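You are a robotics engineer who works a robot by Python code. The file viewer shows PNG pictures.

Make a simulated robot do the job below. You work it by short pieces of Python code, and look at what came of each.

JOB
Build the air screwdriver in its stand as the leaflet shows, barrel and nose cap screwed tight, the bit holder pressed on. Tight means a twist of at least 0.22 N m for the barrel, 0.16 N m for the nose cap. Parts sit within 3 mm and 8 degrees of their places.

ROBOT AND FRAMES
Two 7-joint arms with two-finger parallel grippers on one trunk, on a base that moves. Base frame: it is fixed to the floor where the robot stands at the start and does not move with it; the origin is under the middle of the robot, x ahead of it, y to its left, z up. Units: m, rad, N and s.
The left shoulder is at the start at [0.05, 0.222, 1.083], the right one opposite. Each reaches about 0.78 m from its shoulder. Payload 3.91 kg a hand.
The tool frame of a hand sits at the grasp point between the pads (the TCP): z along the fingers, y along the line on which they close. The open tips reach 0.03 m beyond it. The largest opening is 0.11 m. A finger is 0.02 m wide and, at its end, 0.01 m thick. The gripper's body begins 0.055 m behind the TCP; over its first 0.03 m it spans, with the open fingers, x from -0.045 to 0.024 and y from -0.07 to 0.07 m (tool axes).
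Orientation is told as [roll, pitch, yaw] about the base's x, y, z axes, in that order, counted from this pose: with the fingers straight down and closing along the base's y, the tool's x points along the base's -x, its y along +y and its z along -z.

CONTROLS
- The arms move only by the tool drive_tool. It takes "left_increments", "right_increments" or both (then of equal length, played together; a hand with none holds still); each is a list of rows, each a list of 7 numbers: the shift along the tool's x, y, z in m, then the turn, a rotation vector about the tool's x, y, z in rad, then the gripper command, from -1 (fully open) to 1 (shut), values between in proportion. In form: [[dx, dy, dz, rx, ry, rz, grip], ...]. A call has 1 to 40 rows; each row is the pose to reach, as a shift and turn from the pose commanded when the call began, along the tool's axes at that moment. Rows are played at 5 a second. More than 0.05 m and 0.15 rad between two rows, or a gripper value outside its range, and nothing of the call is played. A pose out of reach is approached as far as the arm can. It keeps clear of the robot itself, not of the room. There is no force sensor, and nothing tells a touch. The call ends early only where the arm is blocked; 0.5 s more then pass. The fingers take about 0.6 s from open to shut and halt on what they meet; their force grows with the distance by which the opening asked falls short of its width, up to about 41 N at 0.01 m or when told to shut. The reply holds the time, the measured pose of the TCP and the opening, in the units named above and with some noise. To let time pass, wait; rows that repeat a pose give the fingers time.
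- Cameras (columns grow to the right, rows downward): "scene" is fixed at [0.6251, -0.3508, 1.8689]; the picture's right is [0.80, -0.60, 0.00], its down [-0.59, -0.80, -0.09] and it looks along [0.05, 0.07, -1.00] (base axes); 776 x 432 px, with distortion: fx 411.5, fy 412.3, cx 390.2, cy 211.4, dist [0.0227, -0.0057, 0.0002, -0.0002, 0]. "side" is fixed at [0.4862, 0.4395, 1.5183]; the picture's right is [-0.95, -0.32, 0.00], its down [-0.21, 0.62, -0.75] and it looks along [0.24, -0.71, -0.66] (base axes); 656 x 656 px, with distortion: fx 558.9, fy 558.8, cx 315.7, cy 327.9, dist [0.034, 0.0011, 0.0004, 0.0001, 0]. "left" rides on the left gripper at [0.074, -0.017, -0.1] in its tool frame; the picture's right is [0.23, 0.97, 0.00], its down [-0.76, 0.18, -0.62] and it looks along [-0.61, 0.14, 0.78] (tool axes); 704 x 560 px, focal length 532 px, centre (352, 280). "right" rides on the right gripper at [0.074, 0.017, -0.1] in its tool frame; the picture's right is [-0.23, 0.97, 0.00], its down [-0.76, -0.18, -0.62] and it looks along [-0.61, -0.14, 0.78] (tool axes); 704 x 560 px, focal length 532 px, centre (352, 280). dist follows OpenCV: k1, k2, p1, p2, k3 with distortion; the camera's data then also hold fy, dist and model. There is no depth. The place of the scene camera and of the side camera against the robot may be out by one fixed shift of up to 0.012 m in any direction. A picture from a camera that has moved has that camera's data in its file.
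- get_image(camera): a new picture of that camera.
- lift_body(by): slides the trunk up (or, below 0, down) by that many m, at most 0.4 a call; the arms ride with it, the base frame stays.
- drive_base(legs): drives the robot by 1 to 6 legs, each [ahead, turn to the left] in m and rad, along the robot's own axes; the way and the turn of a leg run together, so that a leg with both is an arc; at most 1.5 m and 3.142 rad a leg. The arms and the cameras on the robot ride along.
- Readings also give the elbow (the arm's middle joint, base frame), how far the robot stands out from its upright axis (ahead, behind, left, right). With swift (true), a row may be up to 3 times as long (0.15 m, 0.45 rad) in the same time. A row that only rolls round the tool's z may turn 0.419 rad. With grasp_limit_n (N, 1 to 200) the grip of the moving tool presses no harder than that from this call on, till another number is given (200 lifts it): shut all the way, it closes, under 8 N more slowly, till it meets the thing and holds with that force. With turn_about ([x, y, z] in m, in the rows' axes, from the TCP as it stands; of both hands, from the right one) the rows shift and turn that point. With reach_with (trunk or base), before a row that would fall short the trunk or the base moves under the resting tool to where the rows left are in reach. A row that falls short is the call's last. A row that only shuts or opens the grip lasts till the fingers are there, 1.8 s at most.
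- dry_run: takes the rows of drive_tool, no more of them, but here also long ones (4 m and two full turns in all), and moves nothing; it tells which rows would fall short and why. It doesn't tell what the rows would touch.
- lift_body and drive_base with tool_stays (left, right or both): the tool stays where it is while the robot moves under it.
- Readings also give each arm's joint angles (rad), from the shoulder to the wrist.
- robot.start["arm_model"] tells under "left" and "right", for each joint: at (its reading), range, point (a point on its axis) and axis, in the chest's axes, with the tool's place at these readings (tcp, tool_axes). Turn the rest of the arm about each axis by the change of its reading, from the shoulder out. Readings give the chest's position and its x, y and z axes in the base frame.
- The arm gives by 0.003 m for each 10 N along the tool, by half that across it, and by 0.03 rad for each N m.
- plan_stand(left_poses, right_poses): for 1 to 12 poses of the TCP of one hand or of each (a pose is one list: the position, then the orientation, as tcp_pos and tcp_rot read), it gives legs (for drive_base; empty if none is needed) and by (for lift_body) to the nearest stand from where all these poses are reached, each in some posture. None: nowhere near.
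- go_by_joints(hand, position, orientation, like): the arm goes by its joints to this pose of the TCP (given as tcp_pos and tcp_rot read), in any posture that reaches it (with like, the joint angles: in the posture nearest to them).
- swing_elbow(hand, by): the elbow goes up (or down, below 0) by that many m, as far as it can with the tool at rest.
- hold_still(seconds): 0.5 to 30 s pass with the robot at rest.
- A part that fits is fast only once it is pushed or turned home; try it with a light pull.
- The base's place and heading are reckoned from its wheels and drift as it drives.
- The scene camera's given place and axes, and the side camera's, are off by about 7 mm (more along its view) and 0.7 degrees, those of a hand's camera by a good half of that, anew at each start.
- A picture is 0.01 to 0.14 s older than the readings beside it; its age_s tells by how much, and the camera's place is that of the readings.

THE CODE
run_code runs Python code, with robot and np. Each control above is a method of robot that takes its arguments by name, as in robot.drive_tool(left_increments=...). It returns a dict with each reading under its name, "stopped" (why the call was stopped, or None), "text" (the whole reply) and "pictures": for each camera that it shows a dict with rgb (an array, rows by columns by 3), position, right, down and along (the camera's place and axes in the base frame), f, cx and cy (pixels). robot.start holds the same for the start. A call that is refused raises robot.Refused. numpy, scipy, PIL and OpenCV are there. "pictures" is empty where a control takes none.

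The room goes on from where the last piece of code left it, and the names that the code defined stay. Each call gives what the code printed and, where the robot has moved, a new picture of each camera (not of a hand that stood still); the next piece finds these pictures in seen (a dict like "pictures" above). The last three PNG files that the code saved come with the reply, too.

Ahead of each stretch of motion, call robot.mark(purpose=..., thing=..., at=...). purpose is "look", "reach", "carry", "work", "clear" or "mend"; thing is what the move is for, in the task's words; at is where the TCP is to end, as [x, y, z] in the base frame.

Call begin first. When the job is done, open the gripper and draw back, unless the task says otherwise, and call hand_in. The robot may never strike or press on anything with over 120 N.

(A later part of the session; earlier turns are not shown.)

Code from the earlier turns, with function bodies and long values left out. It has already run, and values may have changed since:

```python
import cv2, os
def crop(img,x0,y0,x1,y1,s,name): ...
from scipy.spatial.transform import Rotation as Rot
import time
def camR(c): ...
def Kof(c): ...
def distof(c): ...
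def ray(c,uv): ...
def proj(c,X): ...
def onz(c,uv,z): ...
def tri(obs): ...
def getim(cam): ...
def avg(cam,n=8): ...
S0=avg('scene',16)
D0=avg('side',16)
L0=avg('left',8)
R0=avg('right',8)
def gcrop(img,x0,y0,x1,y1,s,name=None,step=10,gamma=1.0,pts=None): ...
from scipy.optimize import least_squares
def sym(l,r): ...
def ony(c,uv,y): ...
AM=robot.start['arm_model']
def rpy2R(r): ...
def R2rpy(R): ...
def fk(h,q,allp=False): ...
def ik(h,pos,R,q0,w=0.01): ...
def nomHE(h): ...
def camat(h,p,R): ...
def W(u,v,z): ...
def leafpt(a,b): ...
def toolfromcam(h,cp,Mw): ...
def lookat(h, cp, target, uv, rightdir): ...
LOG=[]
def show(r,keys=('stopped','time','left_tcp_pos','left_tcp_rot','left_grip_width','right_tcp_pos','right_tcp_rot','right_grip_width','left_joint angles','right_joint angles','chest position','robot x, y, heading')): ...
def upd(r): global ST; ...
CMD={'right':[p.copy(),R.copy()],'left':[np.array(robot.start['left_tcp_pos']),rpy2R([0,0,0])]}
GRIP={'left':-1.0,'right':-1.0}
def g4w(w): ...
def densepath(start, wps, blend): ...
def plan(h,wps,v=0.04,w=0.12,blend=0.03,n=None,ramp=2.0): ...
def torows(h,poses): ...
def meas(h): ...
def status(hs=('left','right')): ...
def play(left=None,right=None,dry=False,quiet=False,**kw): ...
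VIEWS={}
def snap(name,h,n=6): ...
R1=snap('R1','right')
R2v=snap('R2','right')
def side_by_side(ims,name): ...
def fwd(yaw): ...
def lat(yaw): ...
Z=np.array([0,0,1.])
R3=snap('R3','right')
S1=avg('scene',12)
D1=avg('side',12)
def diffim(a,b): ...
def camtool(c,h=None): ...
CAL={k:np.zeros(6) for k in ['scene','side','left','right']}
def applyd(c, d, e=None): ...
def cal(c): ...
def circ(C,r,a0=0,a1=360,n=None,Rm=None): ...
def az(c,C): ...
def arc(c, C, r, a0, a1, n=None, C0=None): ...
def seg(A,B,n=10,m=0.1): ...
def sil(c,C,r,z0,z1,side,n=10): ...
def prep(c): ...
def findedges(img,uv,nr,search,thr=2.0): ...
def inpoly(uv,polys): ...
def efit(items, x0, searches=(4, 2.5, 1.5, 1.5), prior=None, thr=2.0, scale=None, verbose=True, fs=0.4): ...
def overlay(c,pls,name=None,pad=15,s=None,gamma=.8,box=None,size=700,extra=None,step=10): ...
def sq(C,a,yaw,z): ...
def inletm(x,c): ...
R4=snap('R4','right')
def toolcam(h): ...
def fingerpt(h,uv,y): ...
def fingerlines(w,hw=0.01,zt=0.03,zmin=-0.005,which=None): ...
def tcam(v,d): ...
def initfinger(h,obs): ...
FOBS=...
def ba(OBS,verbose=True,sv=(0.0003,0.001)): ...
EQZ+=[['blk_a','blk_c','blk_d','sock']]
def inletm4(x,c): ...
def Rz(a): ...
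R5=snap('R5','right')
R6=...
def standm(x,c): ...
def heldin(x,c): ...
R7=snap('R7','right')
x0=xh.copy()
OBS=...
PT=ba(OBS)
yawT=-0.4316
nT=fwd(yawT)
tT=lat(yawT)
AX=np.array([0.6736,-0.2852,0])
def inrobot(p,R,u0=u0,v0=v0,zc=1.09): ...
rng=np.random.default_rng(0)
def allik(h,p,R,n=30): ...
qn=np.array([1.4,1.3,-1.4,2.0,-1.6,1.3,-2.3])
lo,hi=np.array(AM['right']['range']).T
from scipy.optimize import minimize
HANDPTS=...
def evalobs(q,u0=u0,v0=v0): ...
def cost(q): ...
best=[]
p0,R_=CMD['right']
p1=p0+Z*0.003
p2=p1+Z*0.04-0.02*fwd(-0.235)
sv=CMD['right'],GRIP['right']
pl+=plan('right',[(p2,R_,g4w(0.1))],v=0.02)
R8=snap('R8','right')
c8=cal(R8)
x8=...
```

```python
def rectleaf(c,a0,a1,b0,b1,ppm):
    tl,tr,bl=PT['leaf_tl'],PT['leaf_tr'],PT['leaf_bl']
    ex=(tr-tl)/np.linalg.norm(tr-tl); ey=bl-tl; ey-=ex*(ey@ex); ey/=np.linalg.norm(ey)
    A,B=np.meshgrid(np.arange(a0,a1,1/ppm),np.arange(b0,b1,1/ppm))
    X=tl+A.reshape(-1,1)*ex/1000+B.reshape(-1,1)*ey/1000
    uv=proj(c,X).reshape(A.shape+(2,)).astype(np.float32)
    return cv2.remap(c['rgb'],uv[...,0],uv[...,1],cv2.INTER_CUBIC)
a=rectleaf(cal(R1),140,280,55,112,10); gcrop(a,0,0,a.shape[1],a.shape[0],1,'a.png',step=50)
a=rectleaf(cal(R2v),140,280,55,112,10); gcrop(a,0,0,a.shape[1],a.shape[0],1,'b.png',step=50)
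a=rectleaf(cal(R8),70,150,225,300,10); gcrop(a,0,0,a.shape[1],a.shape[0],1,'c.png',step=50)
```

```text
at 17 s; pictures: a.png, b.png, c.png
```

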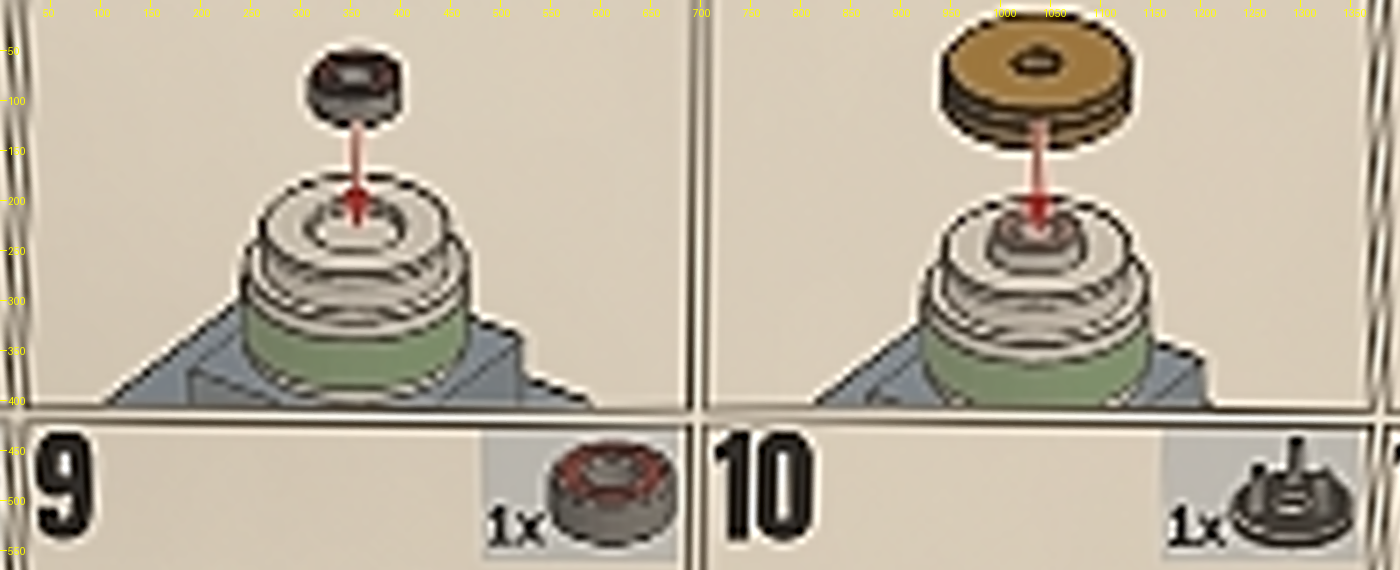

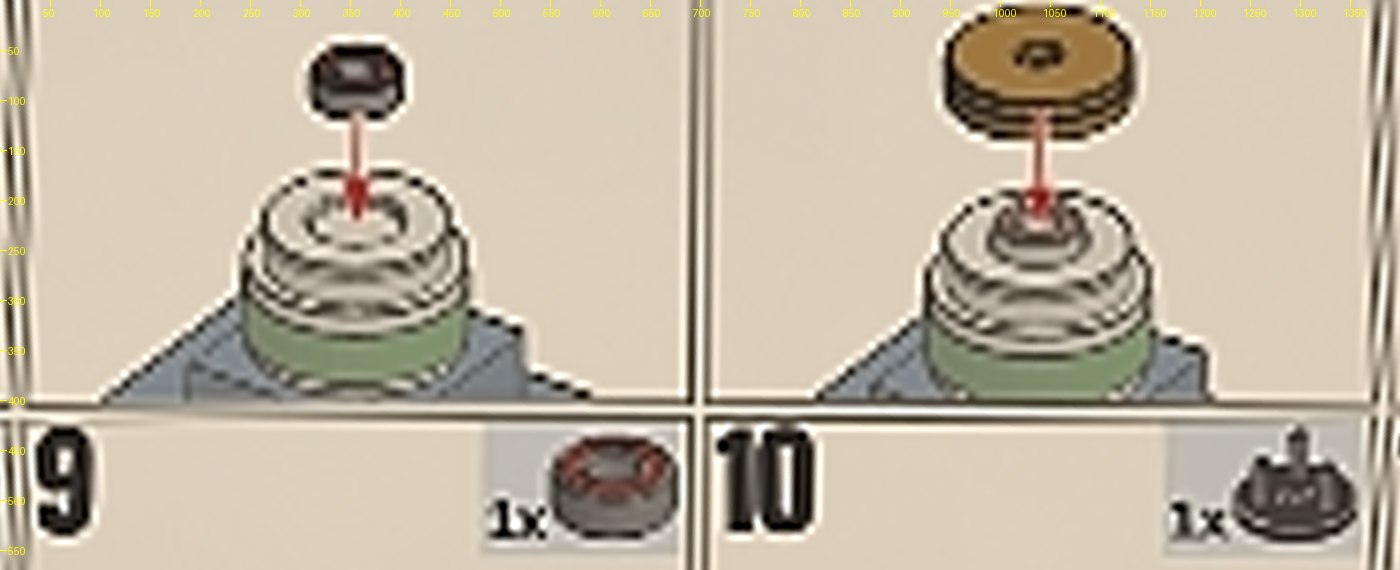

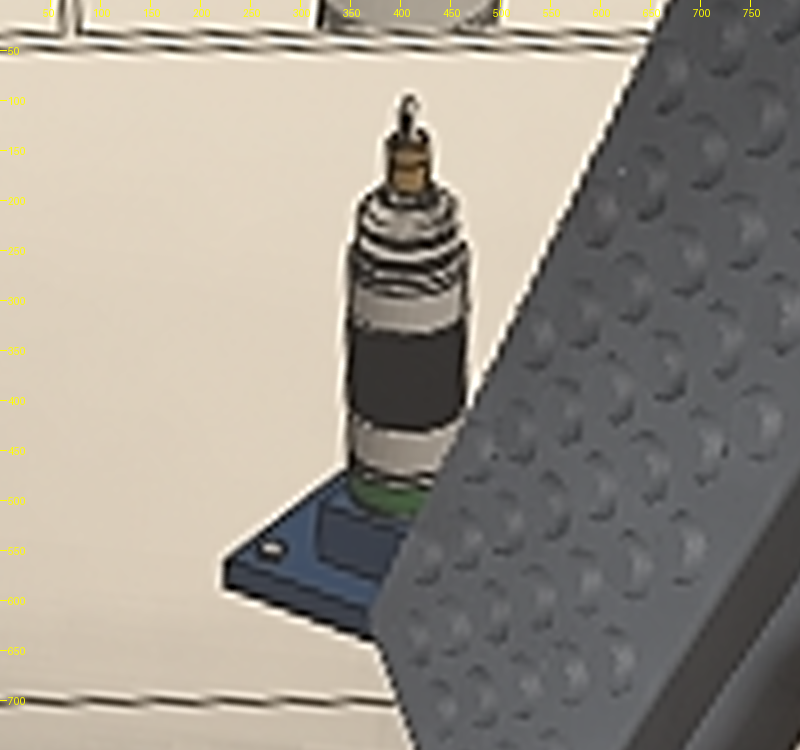

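```python
u0,v0=0.425,0.095
def cost2(q):
    p,R,c,pts,uv,d=evalobs(q,u0,v0); pen=lambda x:np.sum(np.maximum(x,0)**2)
    return cost(q)+1e-3*(pen(uv[:,1]-270)+pen(uv[:,0]-470))
s=minimize(cost2,best[0][1],method='BFGS'); qo=s.x
p,R,c,pts,uv,d=evalobs(qo,u0,v0); print(qo.round(2),round(p@nT,3),round(p@tT,3),round(p[2],3),uv.round(),np.linalg.norm(d),pts[:,2].min())
pro,Rro=fk('right',qo); pro=pro+Z*1.09
plo=np.array([0.7835-u0-0.045,0.335-v0,0.90]); Rlo=rpy2R([0,0,0.0])
print(pro,R2rpy(Rro),plo)
CMD['left']=[np.array([0.4664,0.0229,1.019]),rpy2R([0,0,0])]
pr_=plan('right',[(CMD['right'][0]+np.array([-0.09,0,0.09]),rpy2R([0.15,-0.3,-0.1]),-1),(pro,Rro,-1)],v=0.045,blend=0.06)
pl_=plan('left',[(plo,Rlo,g4w(0.075))],n=len(pr_))
rr=play(left=pl_,right=pr_,dry=True)
```

```text
[ 1.34  1.48 -1.34  1.89 -0.58  1.46 -2.8 ] 0.751 -0.171 0.987 [[326.  92.]
 [470.  49.]] 0.3443223172479613 0.9147329492940048
[ 0.32642011 -0.26606223  0.98694489] [0.99987596 0.21758772 0.13193695] [0.3135 0.24   0.9   ]
14 rows; every row is in reach
at 17 s; pictures: scene, side
```

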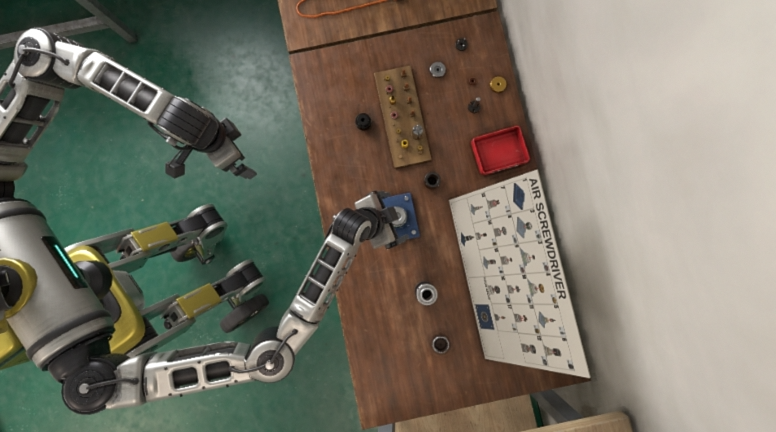

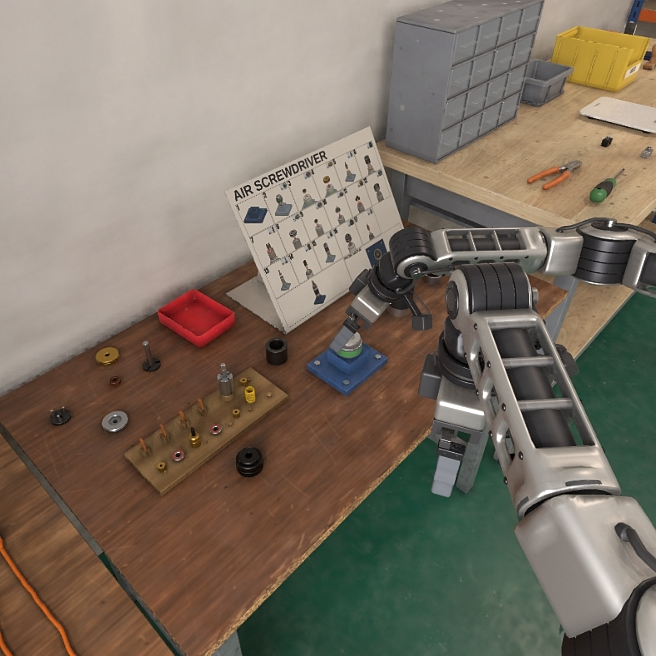

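```python
pl_=plan('left',[(plo,Rlo,-1)],n=len(pr_))
robot.mark(purpose='clear',thing='inlet body (step 2)',at=pro.tolist())
r=play(left=pl_,right=pr_)
print(r['stands out'],r['left_elbow'],r['right_elbow'])
Lx=snap('L2','left'); print(camtool(Lx)[0]-CMD['left'][0],Rot.from_matrix(camtool(Lx)[1]@CMD['left'][1].T).as_rotvec())
```

```text
t 20.5 rows 14 chest [-0.0004, -0.0005, 1.0872]
left p [0.3128 0.2424 0.8994] err mm [-0.7  2.4 -0.6] rot err [-0.001  0.001  0.   ] w 0.11 q [1.65, 1.22, -1.65, 2.35, -1.56, 1.55, -2.01]
right p [ 0.3277 -0.2678  0.988 ] err mm [ 1.3 -1.7  1.1] rot err [-0.0002  0.0024  0.001 ] w 0.11 q [0.95, 1.45, -0.9, 1.88, -0.61, 1.5, -2.75]
[0.42, 0.293, 0.554, 0.577] [0.174, 0.4939, 1.0949] [0.0973, -0.5157, 1.0692]
[ 0.00011507  0.00048051 -0.00236597] [-0.00080929  0.00070584  0.00083329]
at 20 s; pictures: scene, right, left, side
```

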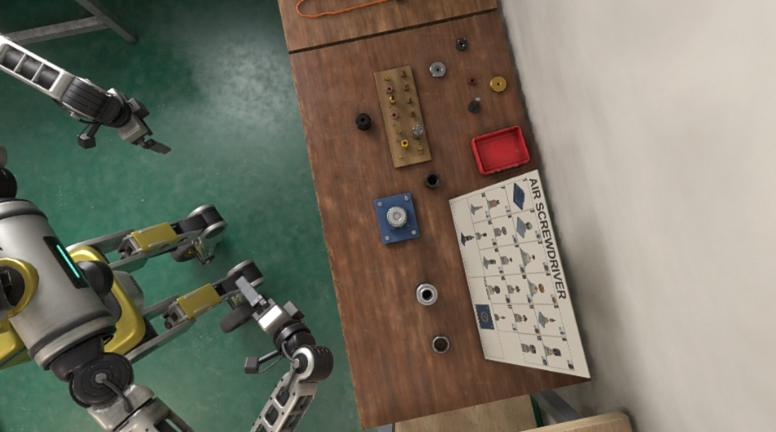

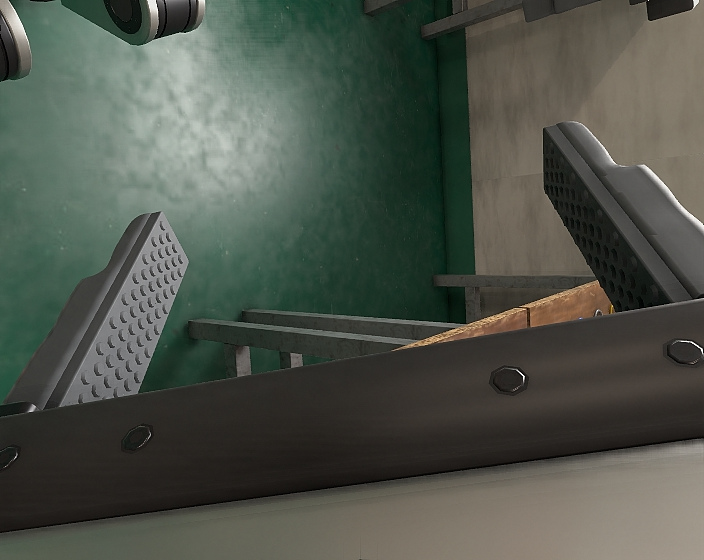

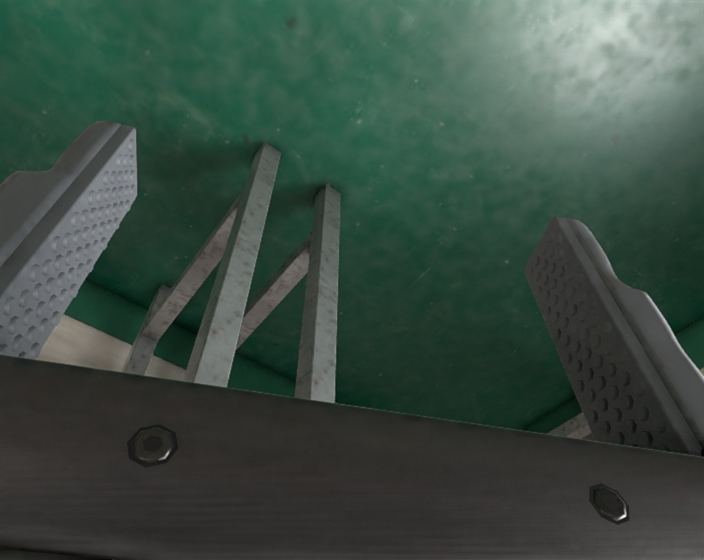

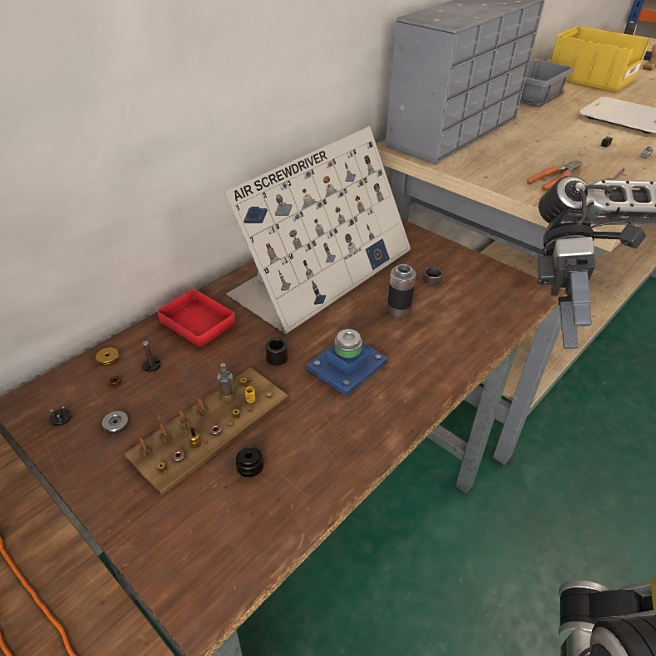

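```python
S2=avg('scene',8);S2['hand']='scene'; D2=avg('side',8);D2['hand']='side'
pend=W(u0,v0,0)+Rz(yawT)@plo
robot.mark(purpose='reach',thing='rear bearing (step 3)',at=pend.tolist())
r=upd(robot.drive_base(legs=[[0.439,-0.4306]]))
print(r['text'])
b0=LOG[-2]['robot x, y, heading']; b1=r['robot x, y, heading']
def rebase(b0,b1):
    for h in CMD:
        p,R=CMD[h]; Rr=Rz(b1[2]-b0[2]); CMD[h]=[np.array([b1[0],b1[1],0])+Rr@(p-np.array([b0[0],b0[1],0])),Rr@R]
rebase(b0,b1); status()
L3=snap('L3','left'); R9=snap('R9','right')
for v in (L3,R9): print(camtool(v)[0]-v['cmd'][0],Rot.from_matrix(camtool(v)[1]@v['cmd'][1].T).as_rotvec())
gcrop(L3['rgb'][::1],130,80,560,400,3.2,'a.png',gamma=.8)
```

```text
time: 23.4
left_tcp_pos: [0.8131, -0.0028, 0.8991]
left_tcp_rot: [0.001, 0.003, -0.433]
left_grip_width: 0.11
left_joint angles: [1.649, 1.215, -1.648, 2.351, -1.555, 1.548, -2.005]
left_elbow: [0.7928, 0.2858, 1.0938]
right_tcp_pos: [0.6141, -0.4724, 0.9873]
right_tcp_rot: [0.996, 0.219, -0.301]
right_grip_width: 0.11
right_joint angles: [0.949, 1.45, -0.897, 1.876, -0.616, 1.504, -2.751]
right_elbow: [0.3002, -0.6034, 1.0656]
trunk travel left (down, up): [-0.329, 0.153]
robot x, y, heading: [0.4317, -0.0894, -0.438]
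stands out: [0.42, 0.293, 0.554, 0.577]
chest position: [0.4287, -0.0923, 1.0878]
chest axes: [[0.9074, -0.4203, 0.0], [0.4203, 0.9074, 0.0], [0.0, 0.0, 1.0]]
left p [ 0.8131 -0.0028  0.8991] err mm [-4.7  2.  -0.9] rot err [0.0022 0.0023 0.004 ] w 0.11 q [1.65, 1.22, -1.65, 2.35, -1.56, 1.55, -2.0]
right p [ 0.6141 -0.4724  0.9873] err mm [-1.2 -3.6  0.4] rot err [-0.0032  0.0025  0.0049] w 0.11 q [0.95, 1.45, -0.9, 1.88, -0.62, 1.5, -2.75]
[-0.00279217  0.00153018 -0.00084045] [ 0.00059888 -0.0009278   0.00235191]
[ 1.85979123e-05 -3.74441741e-03  2.07108246e-03] [-0.00075644  0.00278539  0.00664609]
at 23 s; pictures: scene, right, left, side, a.png
```

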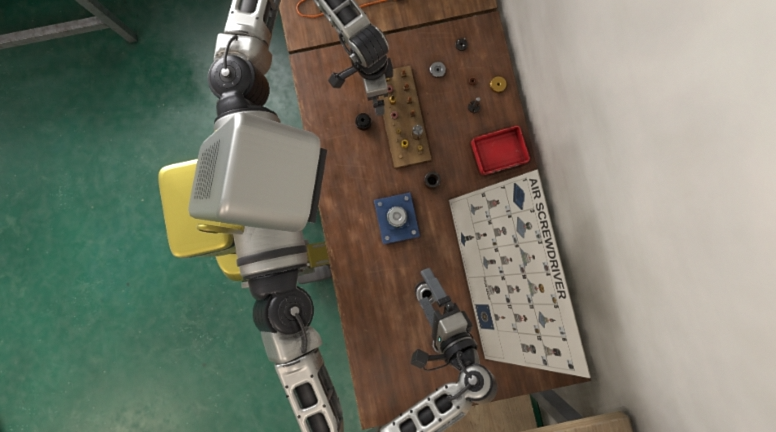

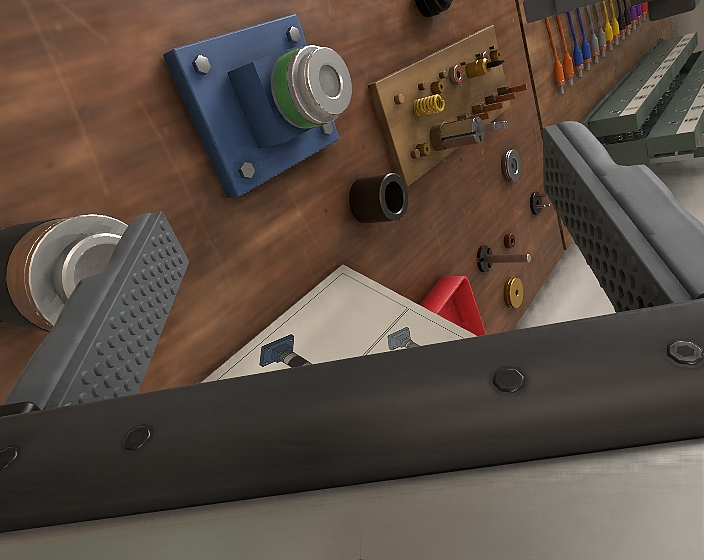

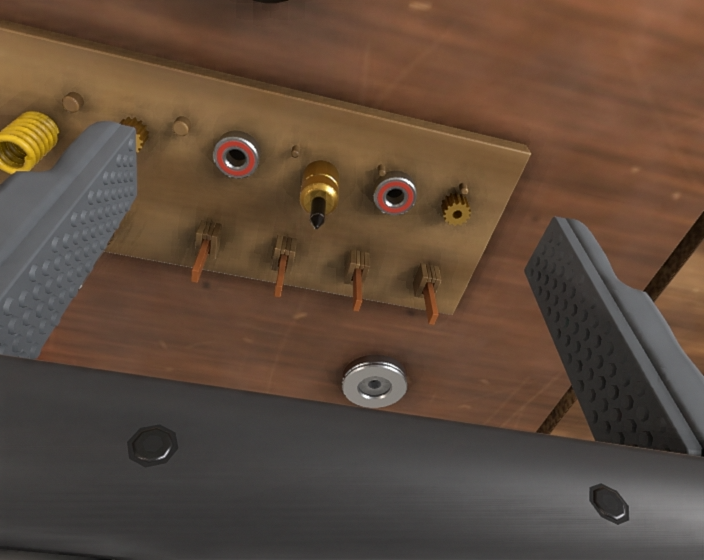

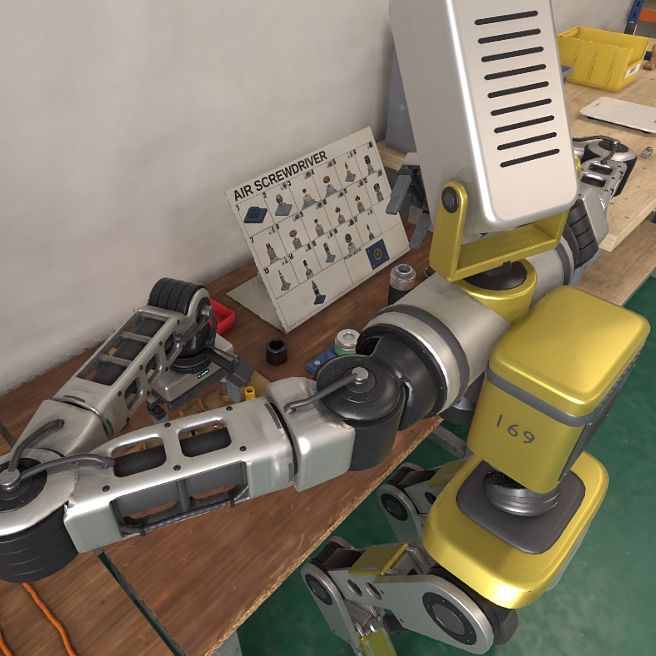

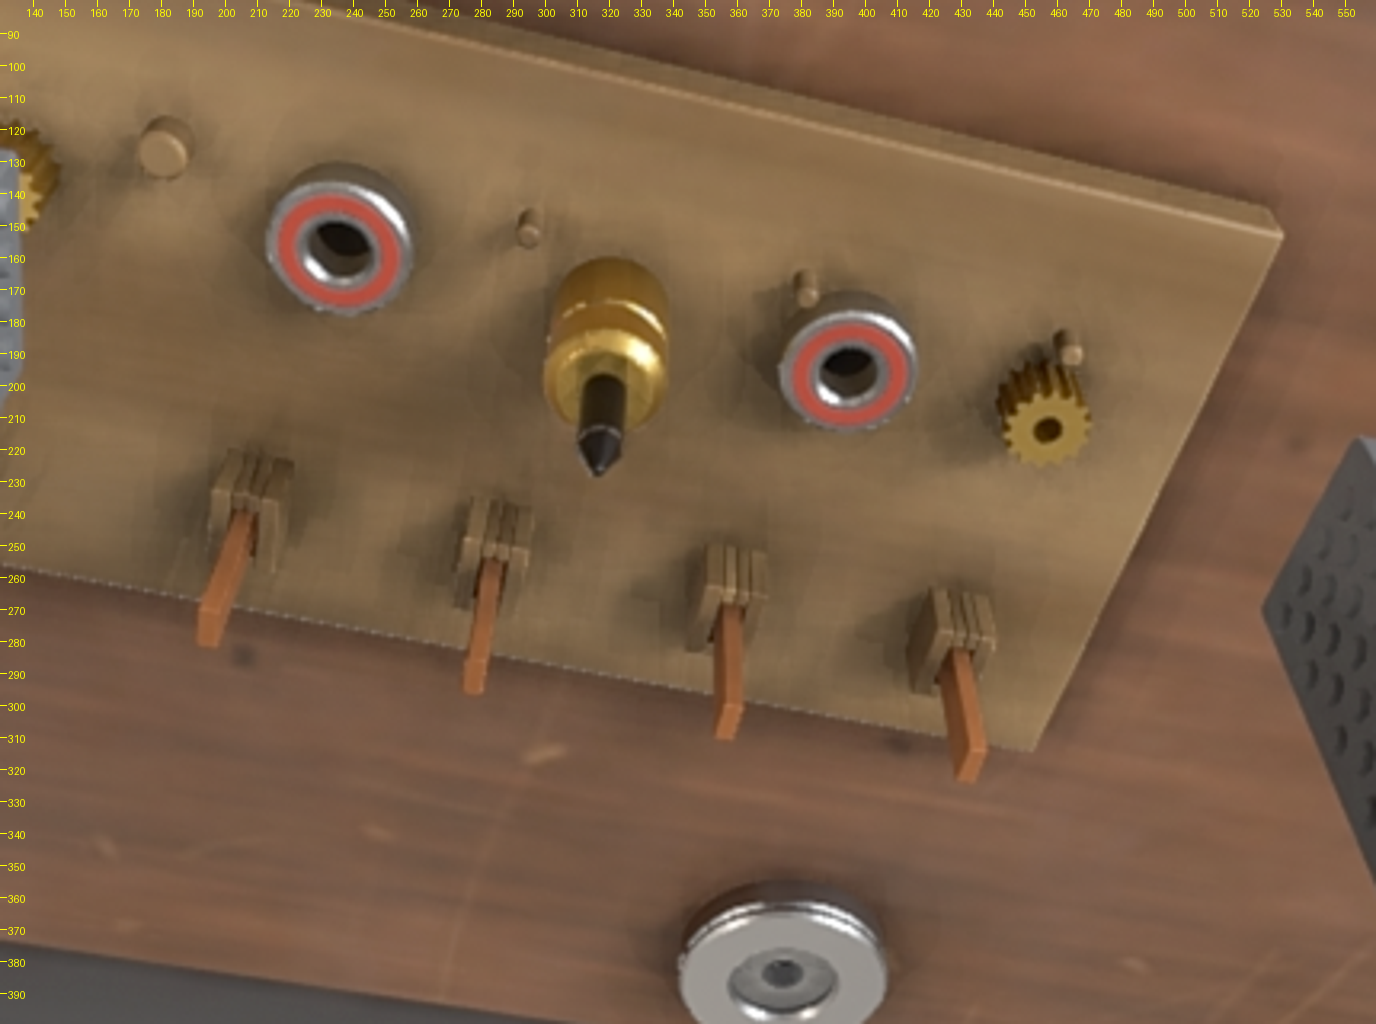

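```python
# redo the commanded poses from the chest's pose, which is the steadier reading
rebase(b1,b0)
s0,s1=LOG[-2],LOG[-1]
hd=lambda s: np.arctan2(s['chest axes'][0][1],s['chest axes'][0][0])
rebase([*s0['chest position'][:2],hd(s0)],[*s1['chest position'][:2],hd(s1)])
for v in (L3,R9): v['cmd']=[x.copy() for x in CMD[v['hand']]]; print(camtool(v)[0]-v['cmd'][0],Rot.from_matrix(camtool(v)[1]@v['cmd'][1].T).as_rotvec())
gcrop(R9['rgb'],350,0,570,320,4.5,'a.png',gamma=.75)
gcrop(R9['rgb'],150,0,370,210,5,'b.png',gamma=.75)
```

```text
[ 0.00036357  0.00268779 -0.00084045] [ 0.00060038 -0.00092683 -0.00087839]
[ 0.00167451 -0.00193518  0.00207108] [-0.00076094  0.00278416  0.00341579]
at 23 s; pictures: a.png, b.png
```

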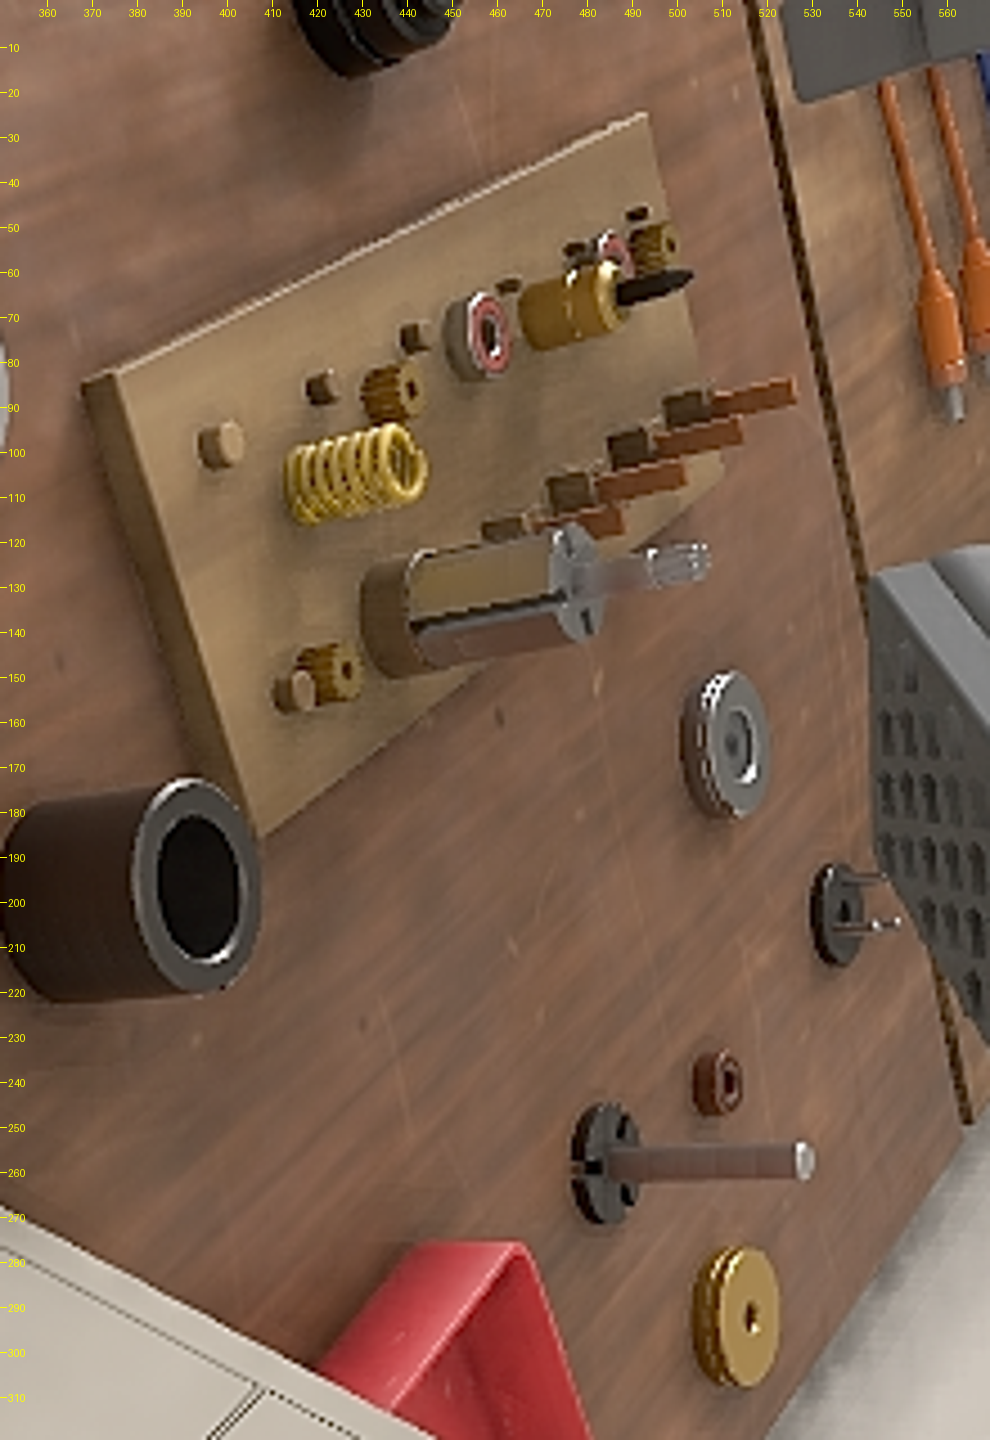

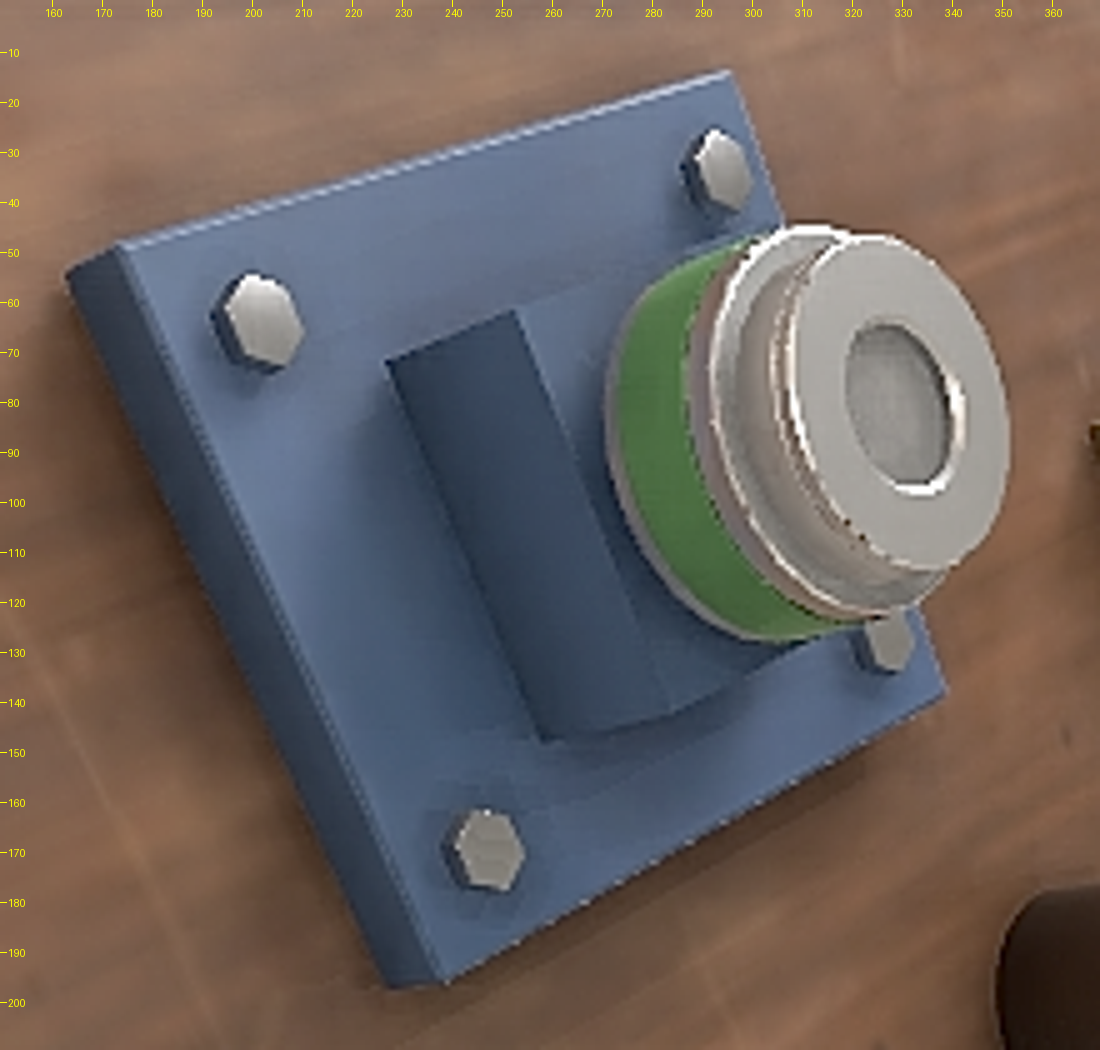

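```python
EP=np.zeros(3); EPC=np.array([0.8,-0.2,0])
OLD=[S0,S1,S2,D0,D1,D2,L0,R0,R1,R2v,R3,R4,R5,R6,R7,R8]
for v in OLD: v['epoch']=0
def applyd(c,d,e=None,ep=None):
    M=camR(c); o=dict(c); pos=np.array(c['position'])+M.T@d[:3]; M=Rot.from_rotvec(d[3:]).as_matrix().T@M
    if e is not None: pos=pos+e[:3]; M=M@Rot.from_rotvec(e[3:]).as_matrix().T
    if ep is not None and (c.get('epoch',1)==0 or c['hand'] in('scene','side')):
        Rr=Rz(ep[2]); pos=Rr@(pos-EPC)+EPC+np.r_[ep[:2],0]; M=M@Rr.T
    o['position']=pos;o['right'],o['down'],o['along']=M; return o
def cal(c):
    prep(c); return applyd(c,CAL[c['hand']],c.get('e'),EP) if 'rgb' in c else applyd(c,CAL[c['hand']],c.get('e'),EP)
def cal(c):
    if 'rgb' in c: prep(c)
    return applyd(c,CAL[c['hand']],c.get('e'),EP)
from scipy.sparse import lil_matrix
def ba(OBS,verbose=True,sv=(0.0007,0.0018)):
    cnt={}
    for o in OBS: cnt[o[0]]=cnt.get(o[0],0)+1
    OBS=[o for o in OBS if cnt[o[0]]>1]
    names=sorted({o[0] for o in OBS}); cams=list(CAL)
    allv=[]
    for o in OBS:
        if not any(o[1] is v for v in allv): allv.append(o[1])
    views=[v for v in allv if v['hand'] in('left','right')]; nv=len(views)
    X0=np.array([tri([(cal(o[1]),o[2]) for o in OBS if o[0]==n])[0] for n in names])
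    grp=[({k:x for k,x in v.items() if k not in('rgb','_g')},[names.index(o[0]) for o in OBS if o[1] is v],np.array([o[2] for o in OBS if o[1] is v]),np.array([o[3] for o in OBS if o[1] is v]),[i for i,w in enumerate(views) if w is v]) for v in allv]
    sig={'scene':[.005,.005,.01]+[.008]*3,'side':[.005,.005,.01]+[.008]*3,'left':[.0025,.0025,.006]+[.0045]*3,'right':[.0025,.0025,.006]+[.0045]*3}
    eq=[[names.index(n) for n in g if n in names] for g in EQZ]
    def un(x): return {k:x[6*i:6*i+6] for i,k in enumerate(cams)},x[24:27],x[27:27+6*nv].reshape(-1,6),x[27+6*nv:].reshape(-1,3)
    def f(x):
        C,ep,E,X=un(x); r=[]
        for v,idx,uv,s,j in grp:
            c=applyd(v,C[v['hand']],E[j[0]] if j else None,ep); r.append(((proj(c,X[idx])-uv)/s[:,None]).ravel())
        r+=[C[k]/sig[k] for k in cams]; r.append((E/([sv[0]]*3+[sv[1]]*3)).ravel()); r.append(ep/[.01,.01,.02])
        r+=[(X[g,2]-X[g,2].mean())/0.0001 for g in eq if len(g)>1]
        for h in FOBS:
            c=applyd(camat(h,np.zeros(3),np.eye(3)),C[h]); r.append((proj(c,[o[0] for o in FOBS[h]])-[o[1] for o in FOBS[h]]).ravel()/1.0)
        return np.concatenate(r)
    s=least_squares(f,np.r_[np.concatenate([CAL[k] for k in cams]),EP,np.concatenate([v.get('e',np.zeros(6)) for v in views]),X0.ravel()],x_scale=1e-3,loss='soft_l1',f_scale=2,max_nfev=15)
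    C,ep,E,X=un(s.x); EP[:]=ep
    for k in cams: CAL[k]=C[k].copy()
    for v,e in zip(views,E): v['e']=e.copy()
    out=dict(zip(names,X))
    if verbose:
        for k in cams[2:]: print(k,(CAL[k]*1000).round(1))
        print('EP',(EP*1000).round(1),'rms',np.sqrt(np.mean(s.fun**2)).round(2))
        for v,e in list(zip(views,E))[-5:]: print([n for n in VIEWS if VIEWS[n] is v],(e*1000).round(1))
        for o in OBS:
            e=proj(cal(o[1]),out[o[0]])-o[2]
            if np.linalg.norm(e)>3*o[3]: print('outlier',o[0],o[1]['hand'],e.round(1))
    return out
OBS=[o for o in OBS if not(o[0]=='steelplate' and o[1] is S0)]
OBS+=[('bolt_c',R8,(225.5,112),.4),('bolt_b',R8,(441.7,93.3),.4),('sc_c',R8,(202,129.5),.7),('blk_d',R8,(244.5,13.7),.7),('inl_top',R8,(348,155.3),.7),('gear3',R8,(654.5,165.5),1),
('bolt_d',R9,(202,63.6),.4),('bolt_a',R9,(293.5,33.6),.4),('bolt_c',R9,(247.7,169.7),.4),('sc_d',R9,(173.5,48.3),.7),('sc_a',R9,(295.5,13.7),.7),('sc_c',R9,(238.3,196),.7),('blk_d',R9,(252.3,61.5),.5),('blk_c',R9,(283.7,141.7),.7),('inl_top',R9,(330.3,80.7),.5),
('b_c1',R9,(493,24.3),.7),('b_c4',R9,(375.3,82),.7),('b_c3',R9,(406,185.7),.7),('peg',R9,(400.3,98),.5),('brg2',R9,(458,74.3),.5),('gear2',R9,(440.8,86.3),.5),('gear1',R9,(498.3,54),.5),('gear3',R9,(426.2,148.3),.5),('cyl',R9,(393.7,196.8),.5),('spindletop',R9,(528.4,257.4),.5),('brassplate',R9,(516.3,292.2),.5),('steelplate',R9,(512.3,164.7),.7),('bittip',R9,(503.5,60.7),.7),('spring',R9,(439,103),1),('leaf_bl',R9,(342.7,265.5),1.5),
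('b_c1',L3,(530.3,153),.7),('b_c2',L3,(452.3,314),.7),('brg2',L3,(235.7,158),.4),('brg1',L3,(394.6,196.3),.4),('gear1',L3,(456.7,213.6),.4),('steelplate',L3,(374,383.5),.5),('bittip',L3,(316.5,228),.7),
('peg2',L3,(180.3,128),.5),('peg2',R9,(443.2,74.3),.6),('peg2',D0,(229.7,423.3),.6),('peg1',L3,(71.5,103.5),.7),('peg1',R9,(422.5,85.3),.6),('rotortop',R9,(506,124.3),.7),('rotortop',D0,(222.3,364.3),.7)]
t0=time.time(); PT=ba(OBS); print(time.time()-t0)
yawT=np.arctan2(*(PT['b_c1']-PT['b_c4'])[[1,0]])-np.pi/2; print(yawT,np.arctan2(*(PT['bolt_a']-PT['bolt_d'])[[1,0]])-np.pi/2)
nT=fwd(yawT); tT=lat(yawT)
for k,p in PT.items(): print(k,p.round(4),round(p@nT,4),round(p@tT,4))
```

```text
left [ 0.5 -2.3  6.1 -2.8  4.6 -0.9]
right [ 0.2  1.5 -6.1  0.9  2.3  3.2]
EP [ 0.3 -0.1 -5.1] rms 0.48
['R6'] [-0.7  0.1 -0.6  0.1  1.7 -0.1]
['R7'] [ 0.  -1.1 -0.1  0.1 -0.4 -0.9]
['R8'] [ 0.5  0.7 -0.   1.1 -0.1  0.8]
['R9'] [ 0.8 -0.9 -0.1 -0.  -0.6  0.1]
['L3'] [ 0.2  1.2 -0.1  1.1 -0.1  1.7]
19.231306314468384
-0.43642157668005255 -0.43594736832110237
b_c1 [0.8643 0.0731 0.7672] 0.7524 0.4316
b_c2 [0.9568 0.03   0.7673] 0.8545 0.4316
b_c3 [ 0.8423 -0.2148  0.7673] 0.8542 0.1613
b_c4 [ 0.7506 -0.1706  0.7673] 0.7524 0.1627
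barrel [ 0.6156 -0.4806  0.8659] 0.761 -0.1753
bittip [ 0.857  -0.0235  0.8107] 0.7866 0.341
blk_a [ 0.6597 -0.2487  0.8001] 0.703 0.0534
blk_c [ 0.6853 -0.3208  0.8001] 0.7567 -0.001
blk_d [ 0.6367 -0.2977  0.8001] 0.7029 -0.0007
bolt_a [ 0.6587 -0.2281  0.7757] 0.6934 0.0717
bolt_b [ 0.7244 -0.2582  0.7757] 0.7657 0.0722
bolt_c [ 0.6858 -0.3421  0.7757] 0.7661 -0.0202
bolt_d [ 0.62   -0.3113  0.7757] 0.6935 -0.0201
brassplate [ 1.1187 -0.1583  0.7666] 1.0807 0.3294
brg1 [0.87   0.0092 0.7744] 0.7846 0.3761
brg2 [ 0.8366 -0.0572  0.7744] 0.7824 0.3018
bush [ 1.0673 -0.1076  0.7661] 1.0127 0.3537
carrier [ 1.1081 -0.0051  0.7643] 1.0064 0.4638
cyl [ 0.8081 -0.2617  0.793 ] 0.843 0.1044
gear1 [0.8838 0.0367 0.7768] 0.7855 0.4068
gear2 [ 0.8187 -0.0992  0.7769] 0.7839 0.2562
gear3 [ 0.837  -0.1707  0.7769] 0.8307 0.1991
inl_top [ 0.6729 -0.2846  0.8338] 0.7301 0.0265
inlet [ 0.5552 -0.3966  0.8193] 0.6708 -0.1248
inlet2 [ 0.6226 -0.3758  0.8193] 0.7231 -0.0774
leaf_bl [ 0.8152 -0.3298  0.7621] 0.8782 0.0457
leaf_br [ 0.6375 -0.7138  0.7621] 0.8794 -0.3775
leaf_tl [ 0.9525 -0.3957  1.0236] 1.0305 0.044
leaf_tr [ 0.7752 -0.7794  1.0236] 1.032 -0.3786
nose [ 0.7585 -0.0189  0.7845] 0.6954 0.3035
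peg [ 0.7814 -0.1582  0.7722] 0.775 0.1869
peg1 [ 0.8004 -0.1174  0.7713] 0.775 0.2319
peg2 [ 0.8197 -0.077   0.7712] 0.7754 0.2767
ring [ 0.5674 -0.6143  0.7755] 0.7739 -0.3169
rotortop [ 0.8532 -0.1361  0.846 ] 0.8308 0.2373
sc_a [ 0.6527 -0.2102  0.7715] 0.6804 0.0854
sc_c [ 0.6924 -0.3599  0.7716] 0.7796 -0.0335
sc_d [ 0.6023 -0.3171  0.7715] 0.6799 -0.0328
sock [ 0.6724 -0.2847  0.8001] 0.7297 0.0262
spindletop [ 1.0284 -0.1667  0.8165] 1.0025 0.2836
spring [ 0.8093 -0.14    0.7944] 0.7926 0.2152
steelplate [ 1.0114 -0.025   0.7642] 0.9272 0.4049
at 23 s; pictures: none, as the robot has not moved
```

```python
cL=cal(L3); cR=cal(R9)
BZ=0.7673
def uvz(p): return np.array([p@nT,p@tT,p[2]]).round(4)
def brgm(x,c,rings=(0,1)):
    X,Y,z,r1,r2=x[:5]
    return [circ([X,Y,z],r1,n=36),circ([X,Y,z],r2,n=28)]
xb2=efit([(cL,brgm),(cR,lambda x,c:brgm(x,c)[:1])],[*PT['brg2'],.0078,.0058],searches=(2.5,2,1.5))
xb1=efit([(cL,brgm)],[*PT['brg1'],xb2[3],xb2[4]],searches=(2.5,2,1.5),prior=lambda x:[(x[2]-xb2[2])*1e4])
xo=efit([(c,lambda x,c:[sil(c,xb2,x[0],BZ+.001,xb2[2]-.001,s,6) for s in(-1,1)]+[arc(c,[*xb2[:2],x[1]],x[0],-70,70)]) for c in(cL,cR)],[.0095,BZ],searches=(2.5,2,1.5))
for uv in [(294.5,153),(381.3,172),(463.7,190)]: print('peg',uvz(onz(cL,uv,BZ+.0045)))
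for uv in [(195,277),(277.5,291),(356.5,305),(432.5,318)]: print('vane top',uvz(onz(cL,uv,BZ+.036)))
print([uvz(tri([(cL,a),(cR,b)])[0]) for a,b in [((195,277),(487.5,115)),((277.5,291),(501.5,104.3)),((356.5,305),(514,95)),((432.5,318),(526,86.5))]])
side_by_side([overlay(cL,brgm(xb2,cL)+[circ([*xb2[:2],xo[1]],xo[0])],size=450),overlay(cL,brgm(xb1,cL),size=450),overlay(cR,brgm(xb2,cR)+[circ([*xb2[:2],xo[1]],xo[0])],size=450,pad=8)],'a.png')
# finger profile
tc=toolcam('left'); tc['rgb']=L3['rgb']
def onx(c,uv,x): d=ray(c,uv); return c['position']+d*(x-c['position'][0])/d[0]
gcrop(L3['rgb'],510,205,704,400,5,'b.png',gamma=.6)
```

```text
n [61, 36] of [64, 36] med 0.1 x [0.8371, -0.0577, 0.7736, 0.0083, 0.006] sd mm [0.07, 0.06, 0.15, 0.03, 0.04]
n [63] of [64] med 0.34 x [0.8705, 0.0094, 0.7736, 0.0086, 0.0058] sd mm [0.06, 0.06, 0.04, 0.06, 0.05]
n [25, 32] of [32, 32] med 0.3 x [0.0099, 0.7679] sd mm [0.07, 0.17]
peg [0.7752 0.3268 0.7718]
peg [0.7752 0.3671 0.7718]
peg [0.7752 0.4073 0.7718]
vane top [0.8302 0.293  0.8033]
vane top [0.8298 0.3307 0.8033]
vane top [0.8298 0.3685 0.8033]
vane top [0.8295 0.4064 0.8033]
[array([0.8309, 0.2928, 0.8022]), array([0.8304, 0.3307, 0.8025]), array([0.8306, 0.3687, 0.8022]), array([0.8309, 0.4071, 0.802 ])]
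at 23 s; pictures: a.png, b.png
```

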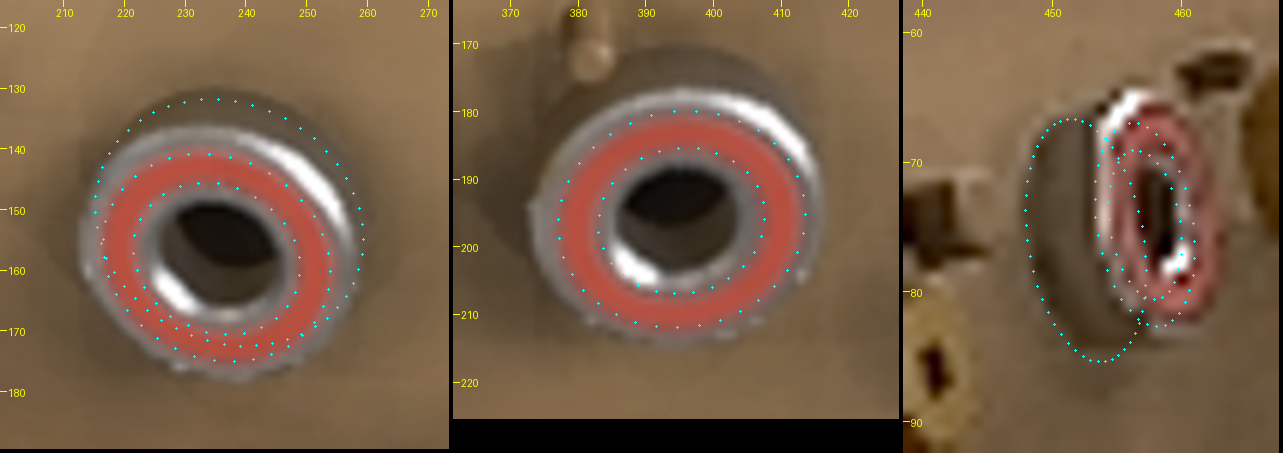

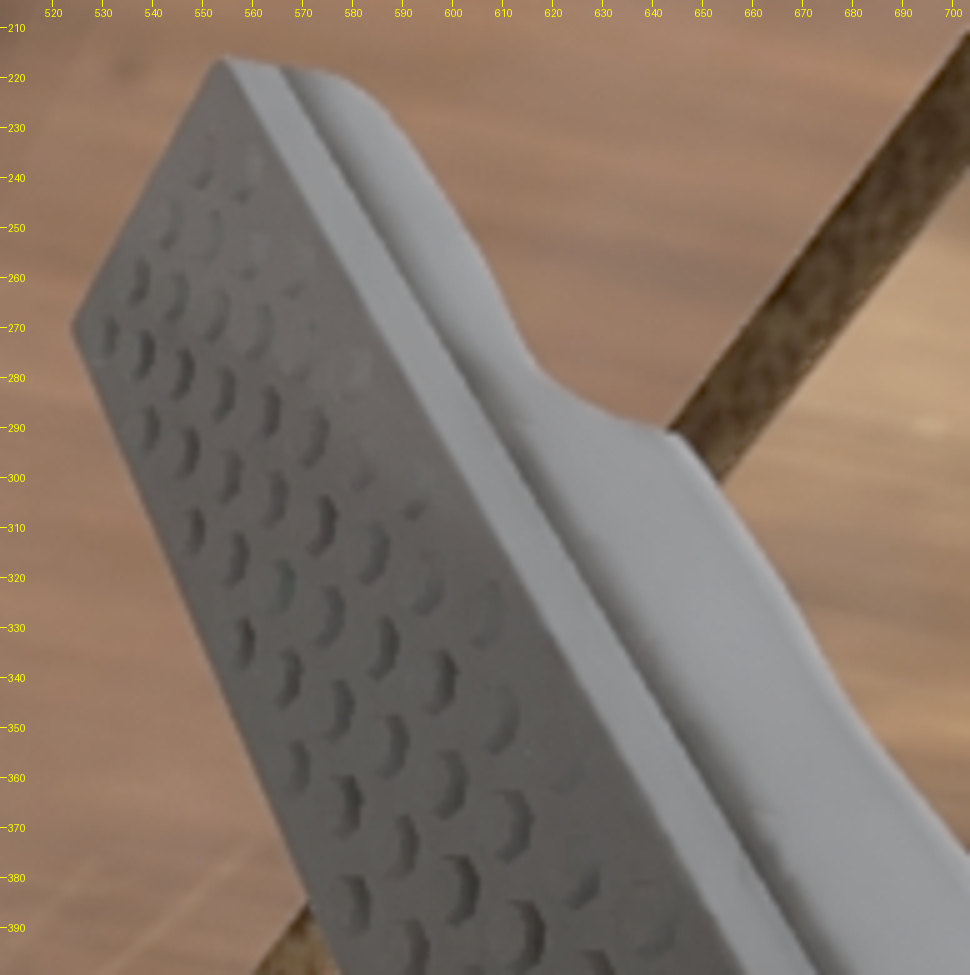

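```python
for uv in [(566,218),(580,221),(617,278),(645,291),(700,373)]: print((onx(tc,uv,0.009)*1000).round(1),end=' ')
print()
def RY(deg,pitch=0.0): return rpy2R([0,pitch,yawT+np.radians(deg)])
def truetool(v):
    c=applyd(v,np.zeros(6),v.get('e')); return camtool(c,v['hand'])
def resync(v):
    CMD[v['hand']][0]=truetool(v)[0].copy()
resync(L3); resync(R9)
TIP=0.03
b2=np.array([*PT['brg2'][:2],0])
ph=b2+Z*(0.7745+0.012+TIP)
robot.mark(purpose='reach',thing='rear bearing (step 3)',at=ph.tolist())
pl=plan('left',[(ph+Z*0.04-0.005*nT,RY(75),g4w(0.036)),(ph,RY(90),g4w(0.030))],v=0.025,w=0.14,blend=0.03)
r=play(left=pl)
L4=snap('L4','left'); c=cal(L4)
print(camtool(L4)[0]-CMD['left'][0],Rot.from_matrix(camtool(L4)[1]@CMD['left'][1].T).as_rotvec())
overlay(c,brgm([*PT['brg2'],.0085,.0058],c),'a.png',pad=90,size=900)
```

```text
[ 9.  60.1 31.8] [ 9.  64.3 31.8] [ 9.  64.7  6.4] [ 9.  70.7  3.2] [  9.   70.7 -22.5] 
t 26.5 rows 14 chest [0.4295, -0.0914, 1.0887]
left p [ 0.8356 -0.0583  0.8173] err mm [-1.  -1.1  0.8] rot err [ 0.0027 -0.0013 -0.0004] w 0.0299 q [1.43, 0.97, -1.71, 2.14, -1.78, 1.4, -0.38]
[-0.00052979 -0.00161593 -0.00023101] [ 0.0019694  -0.00144653 -0.00204909]
at 26 s; pictures: scene, left, side, a.png
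```

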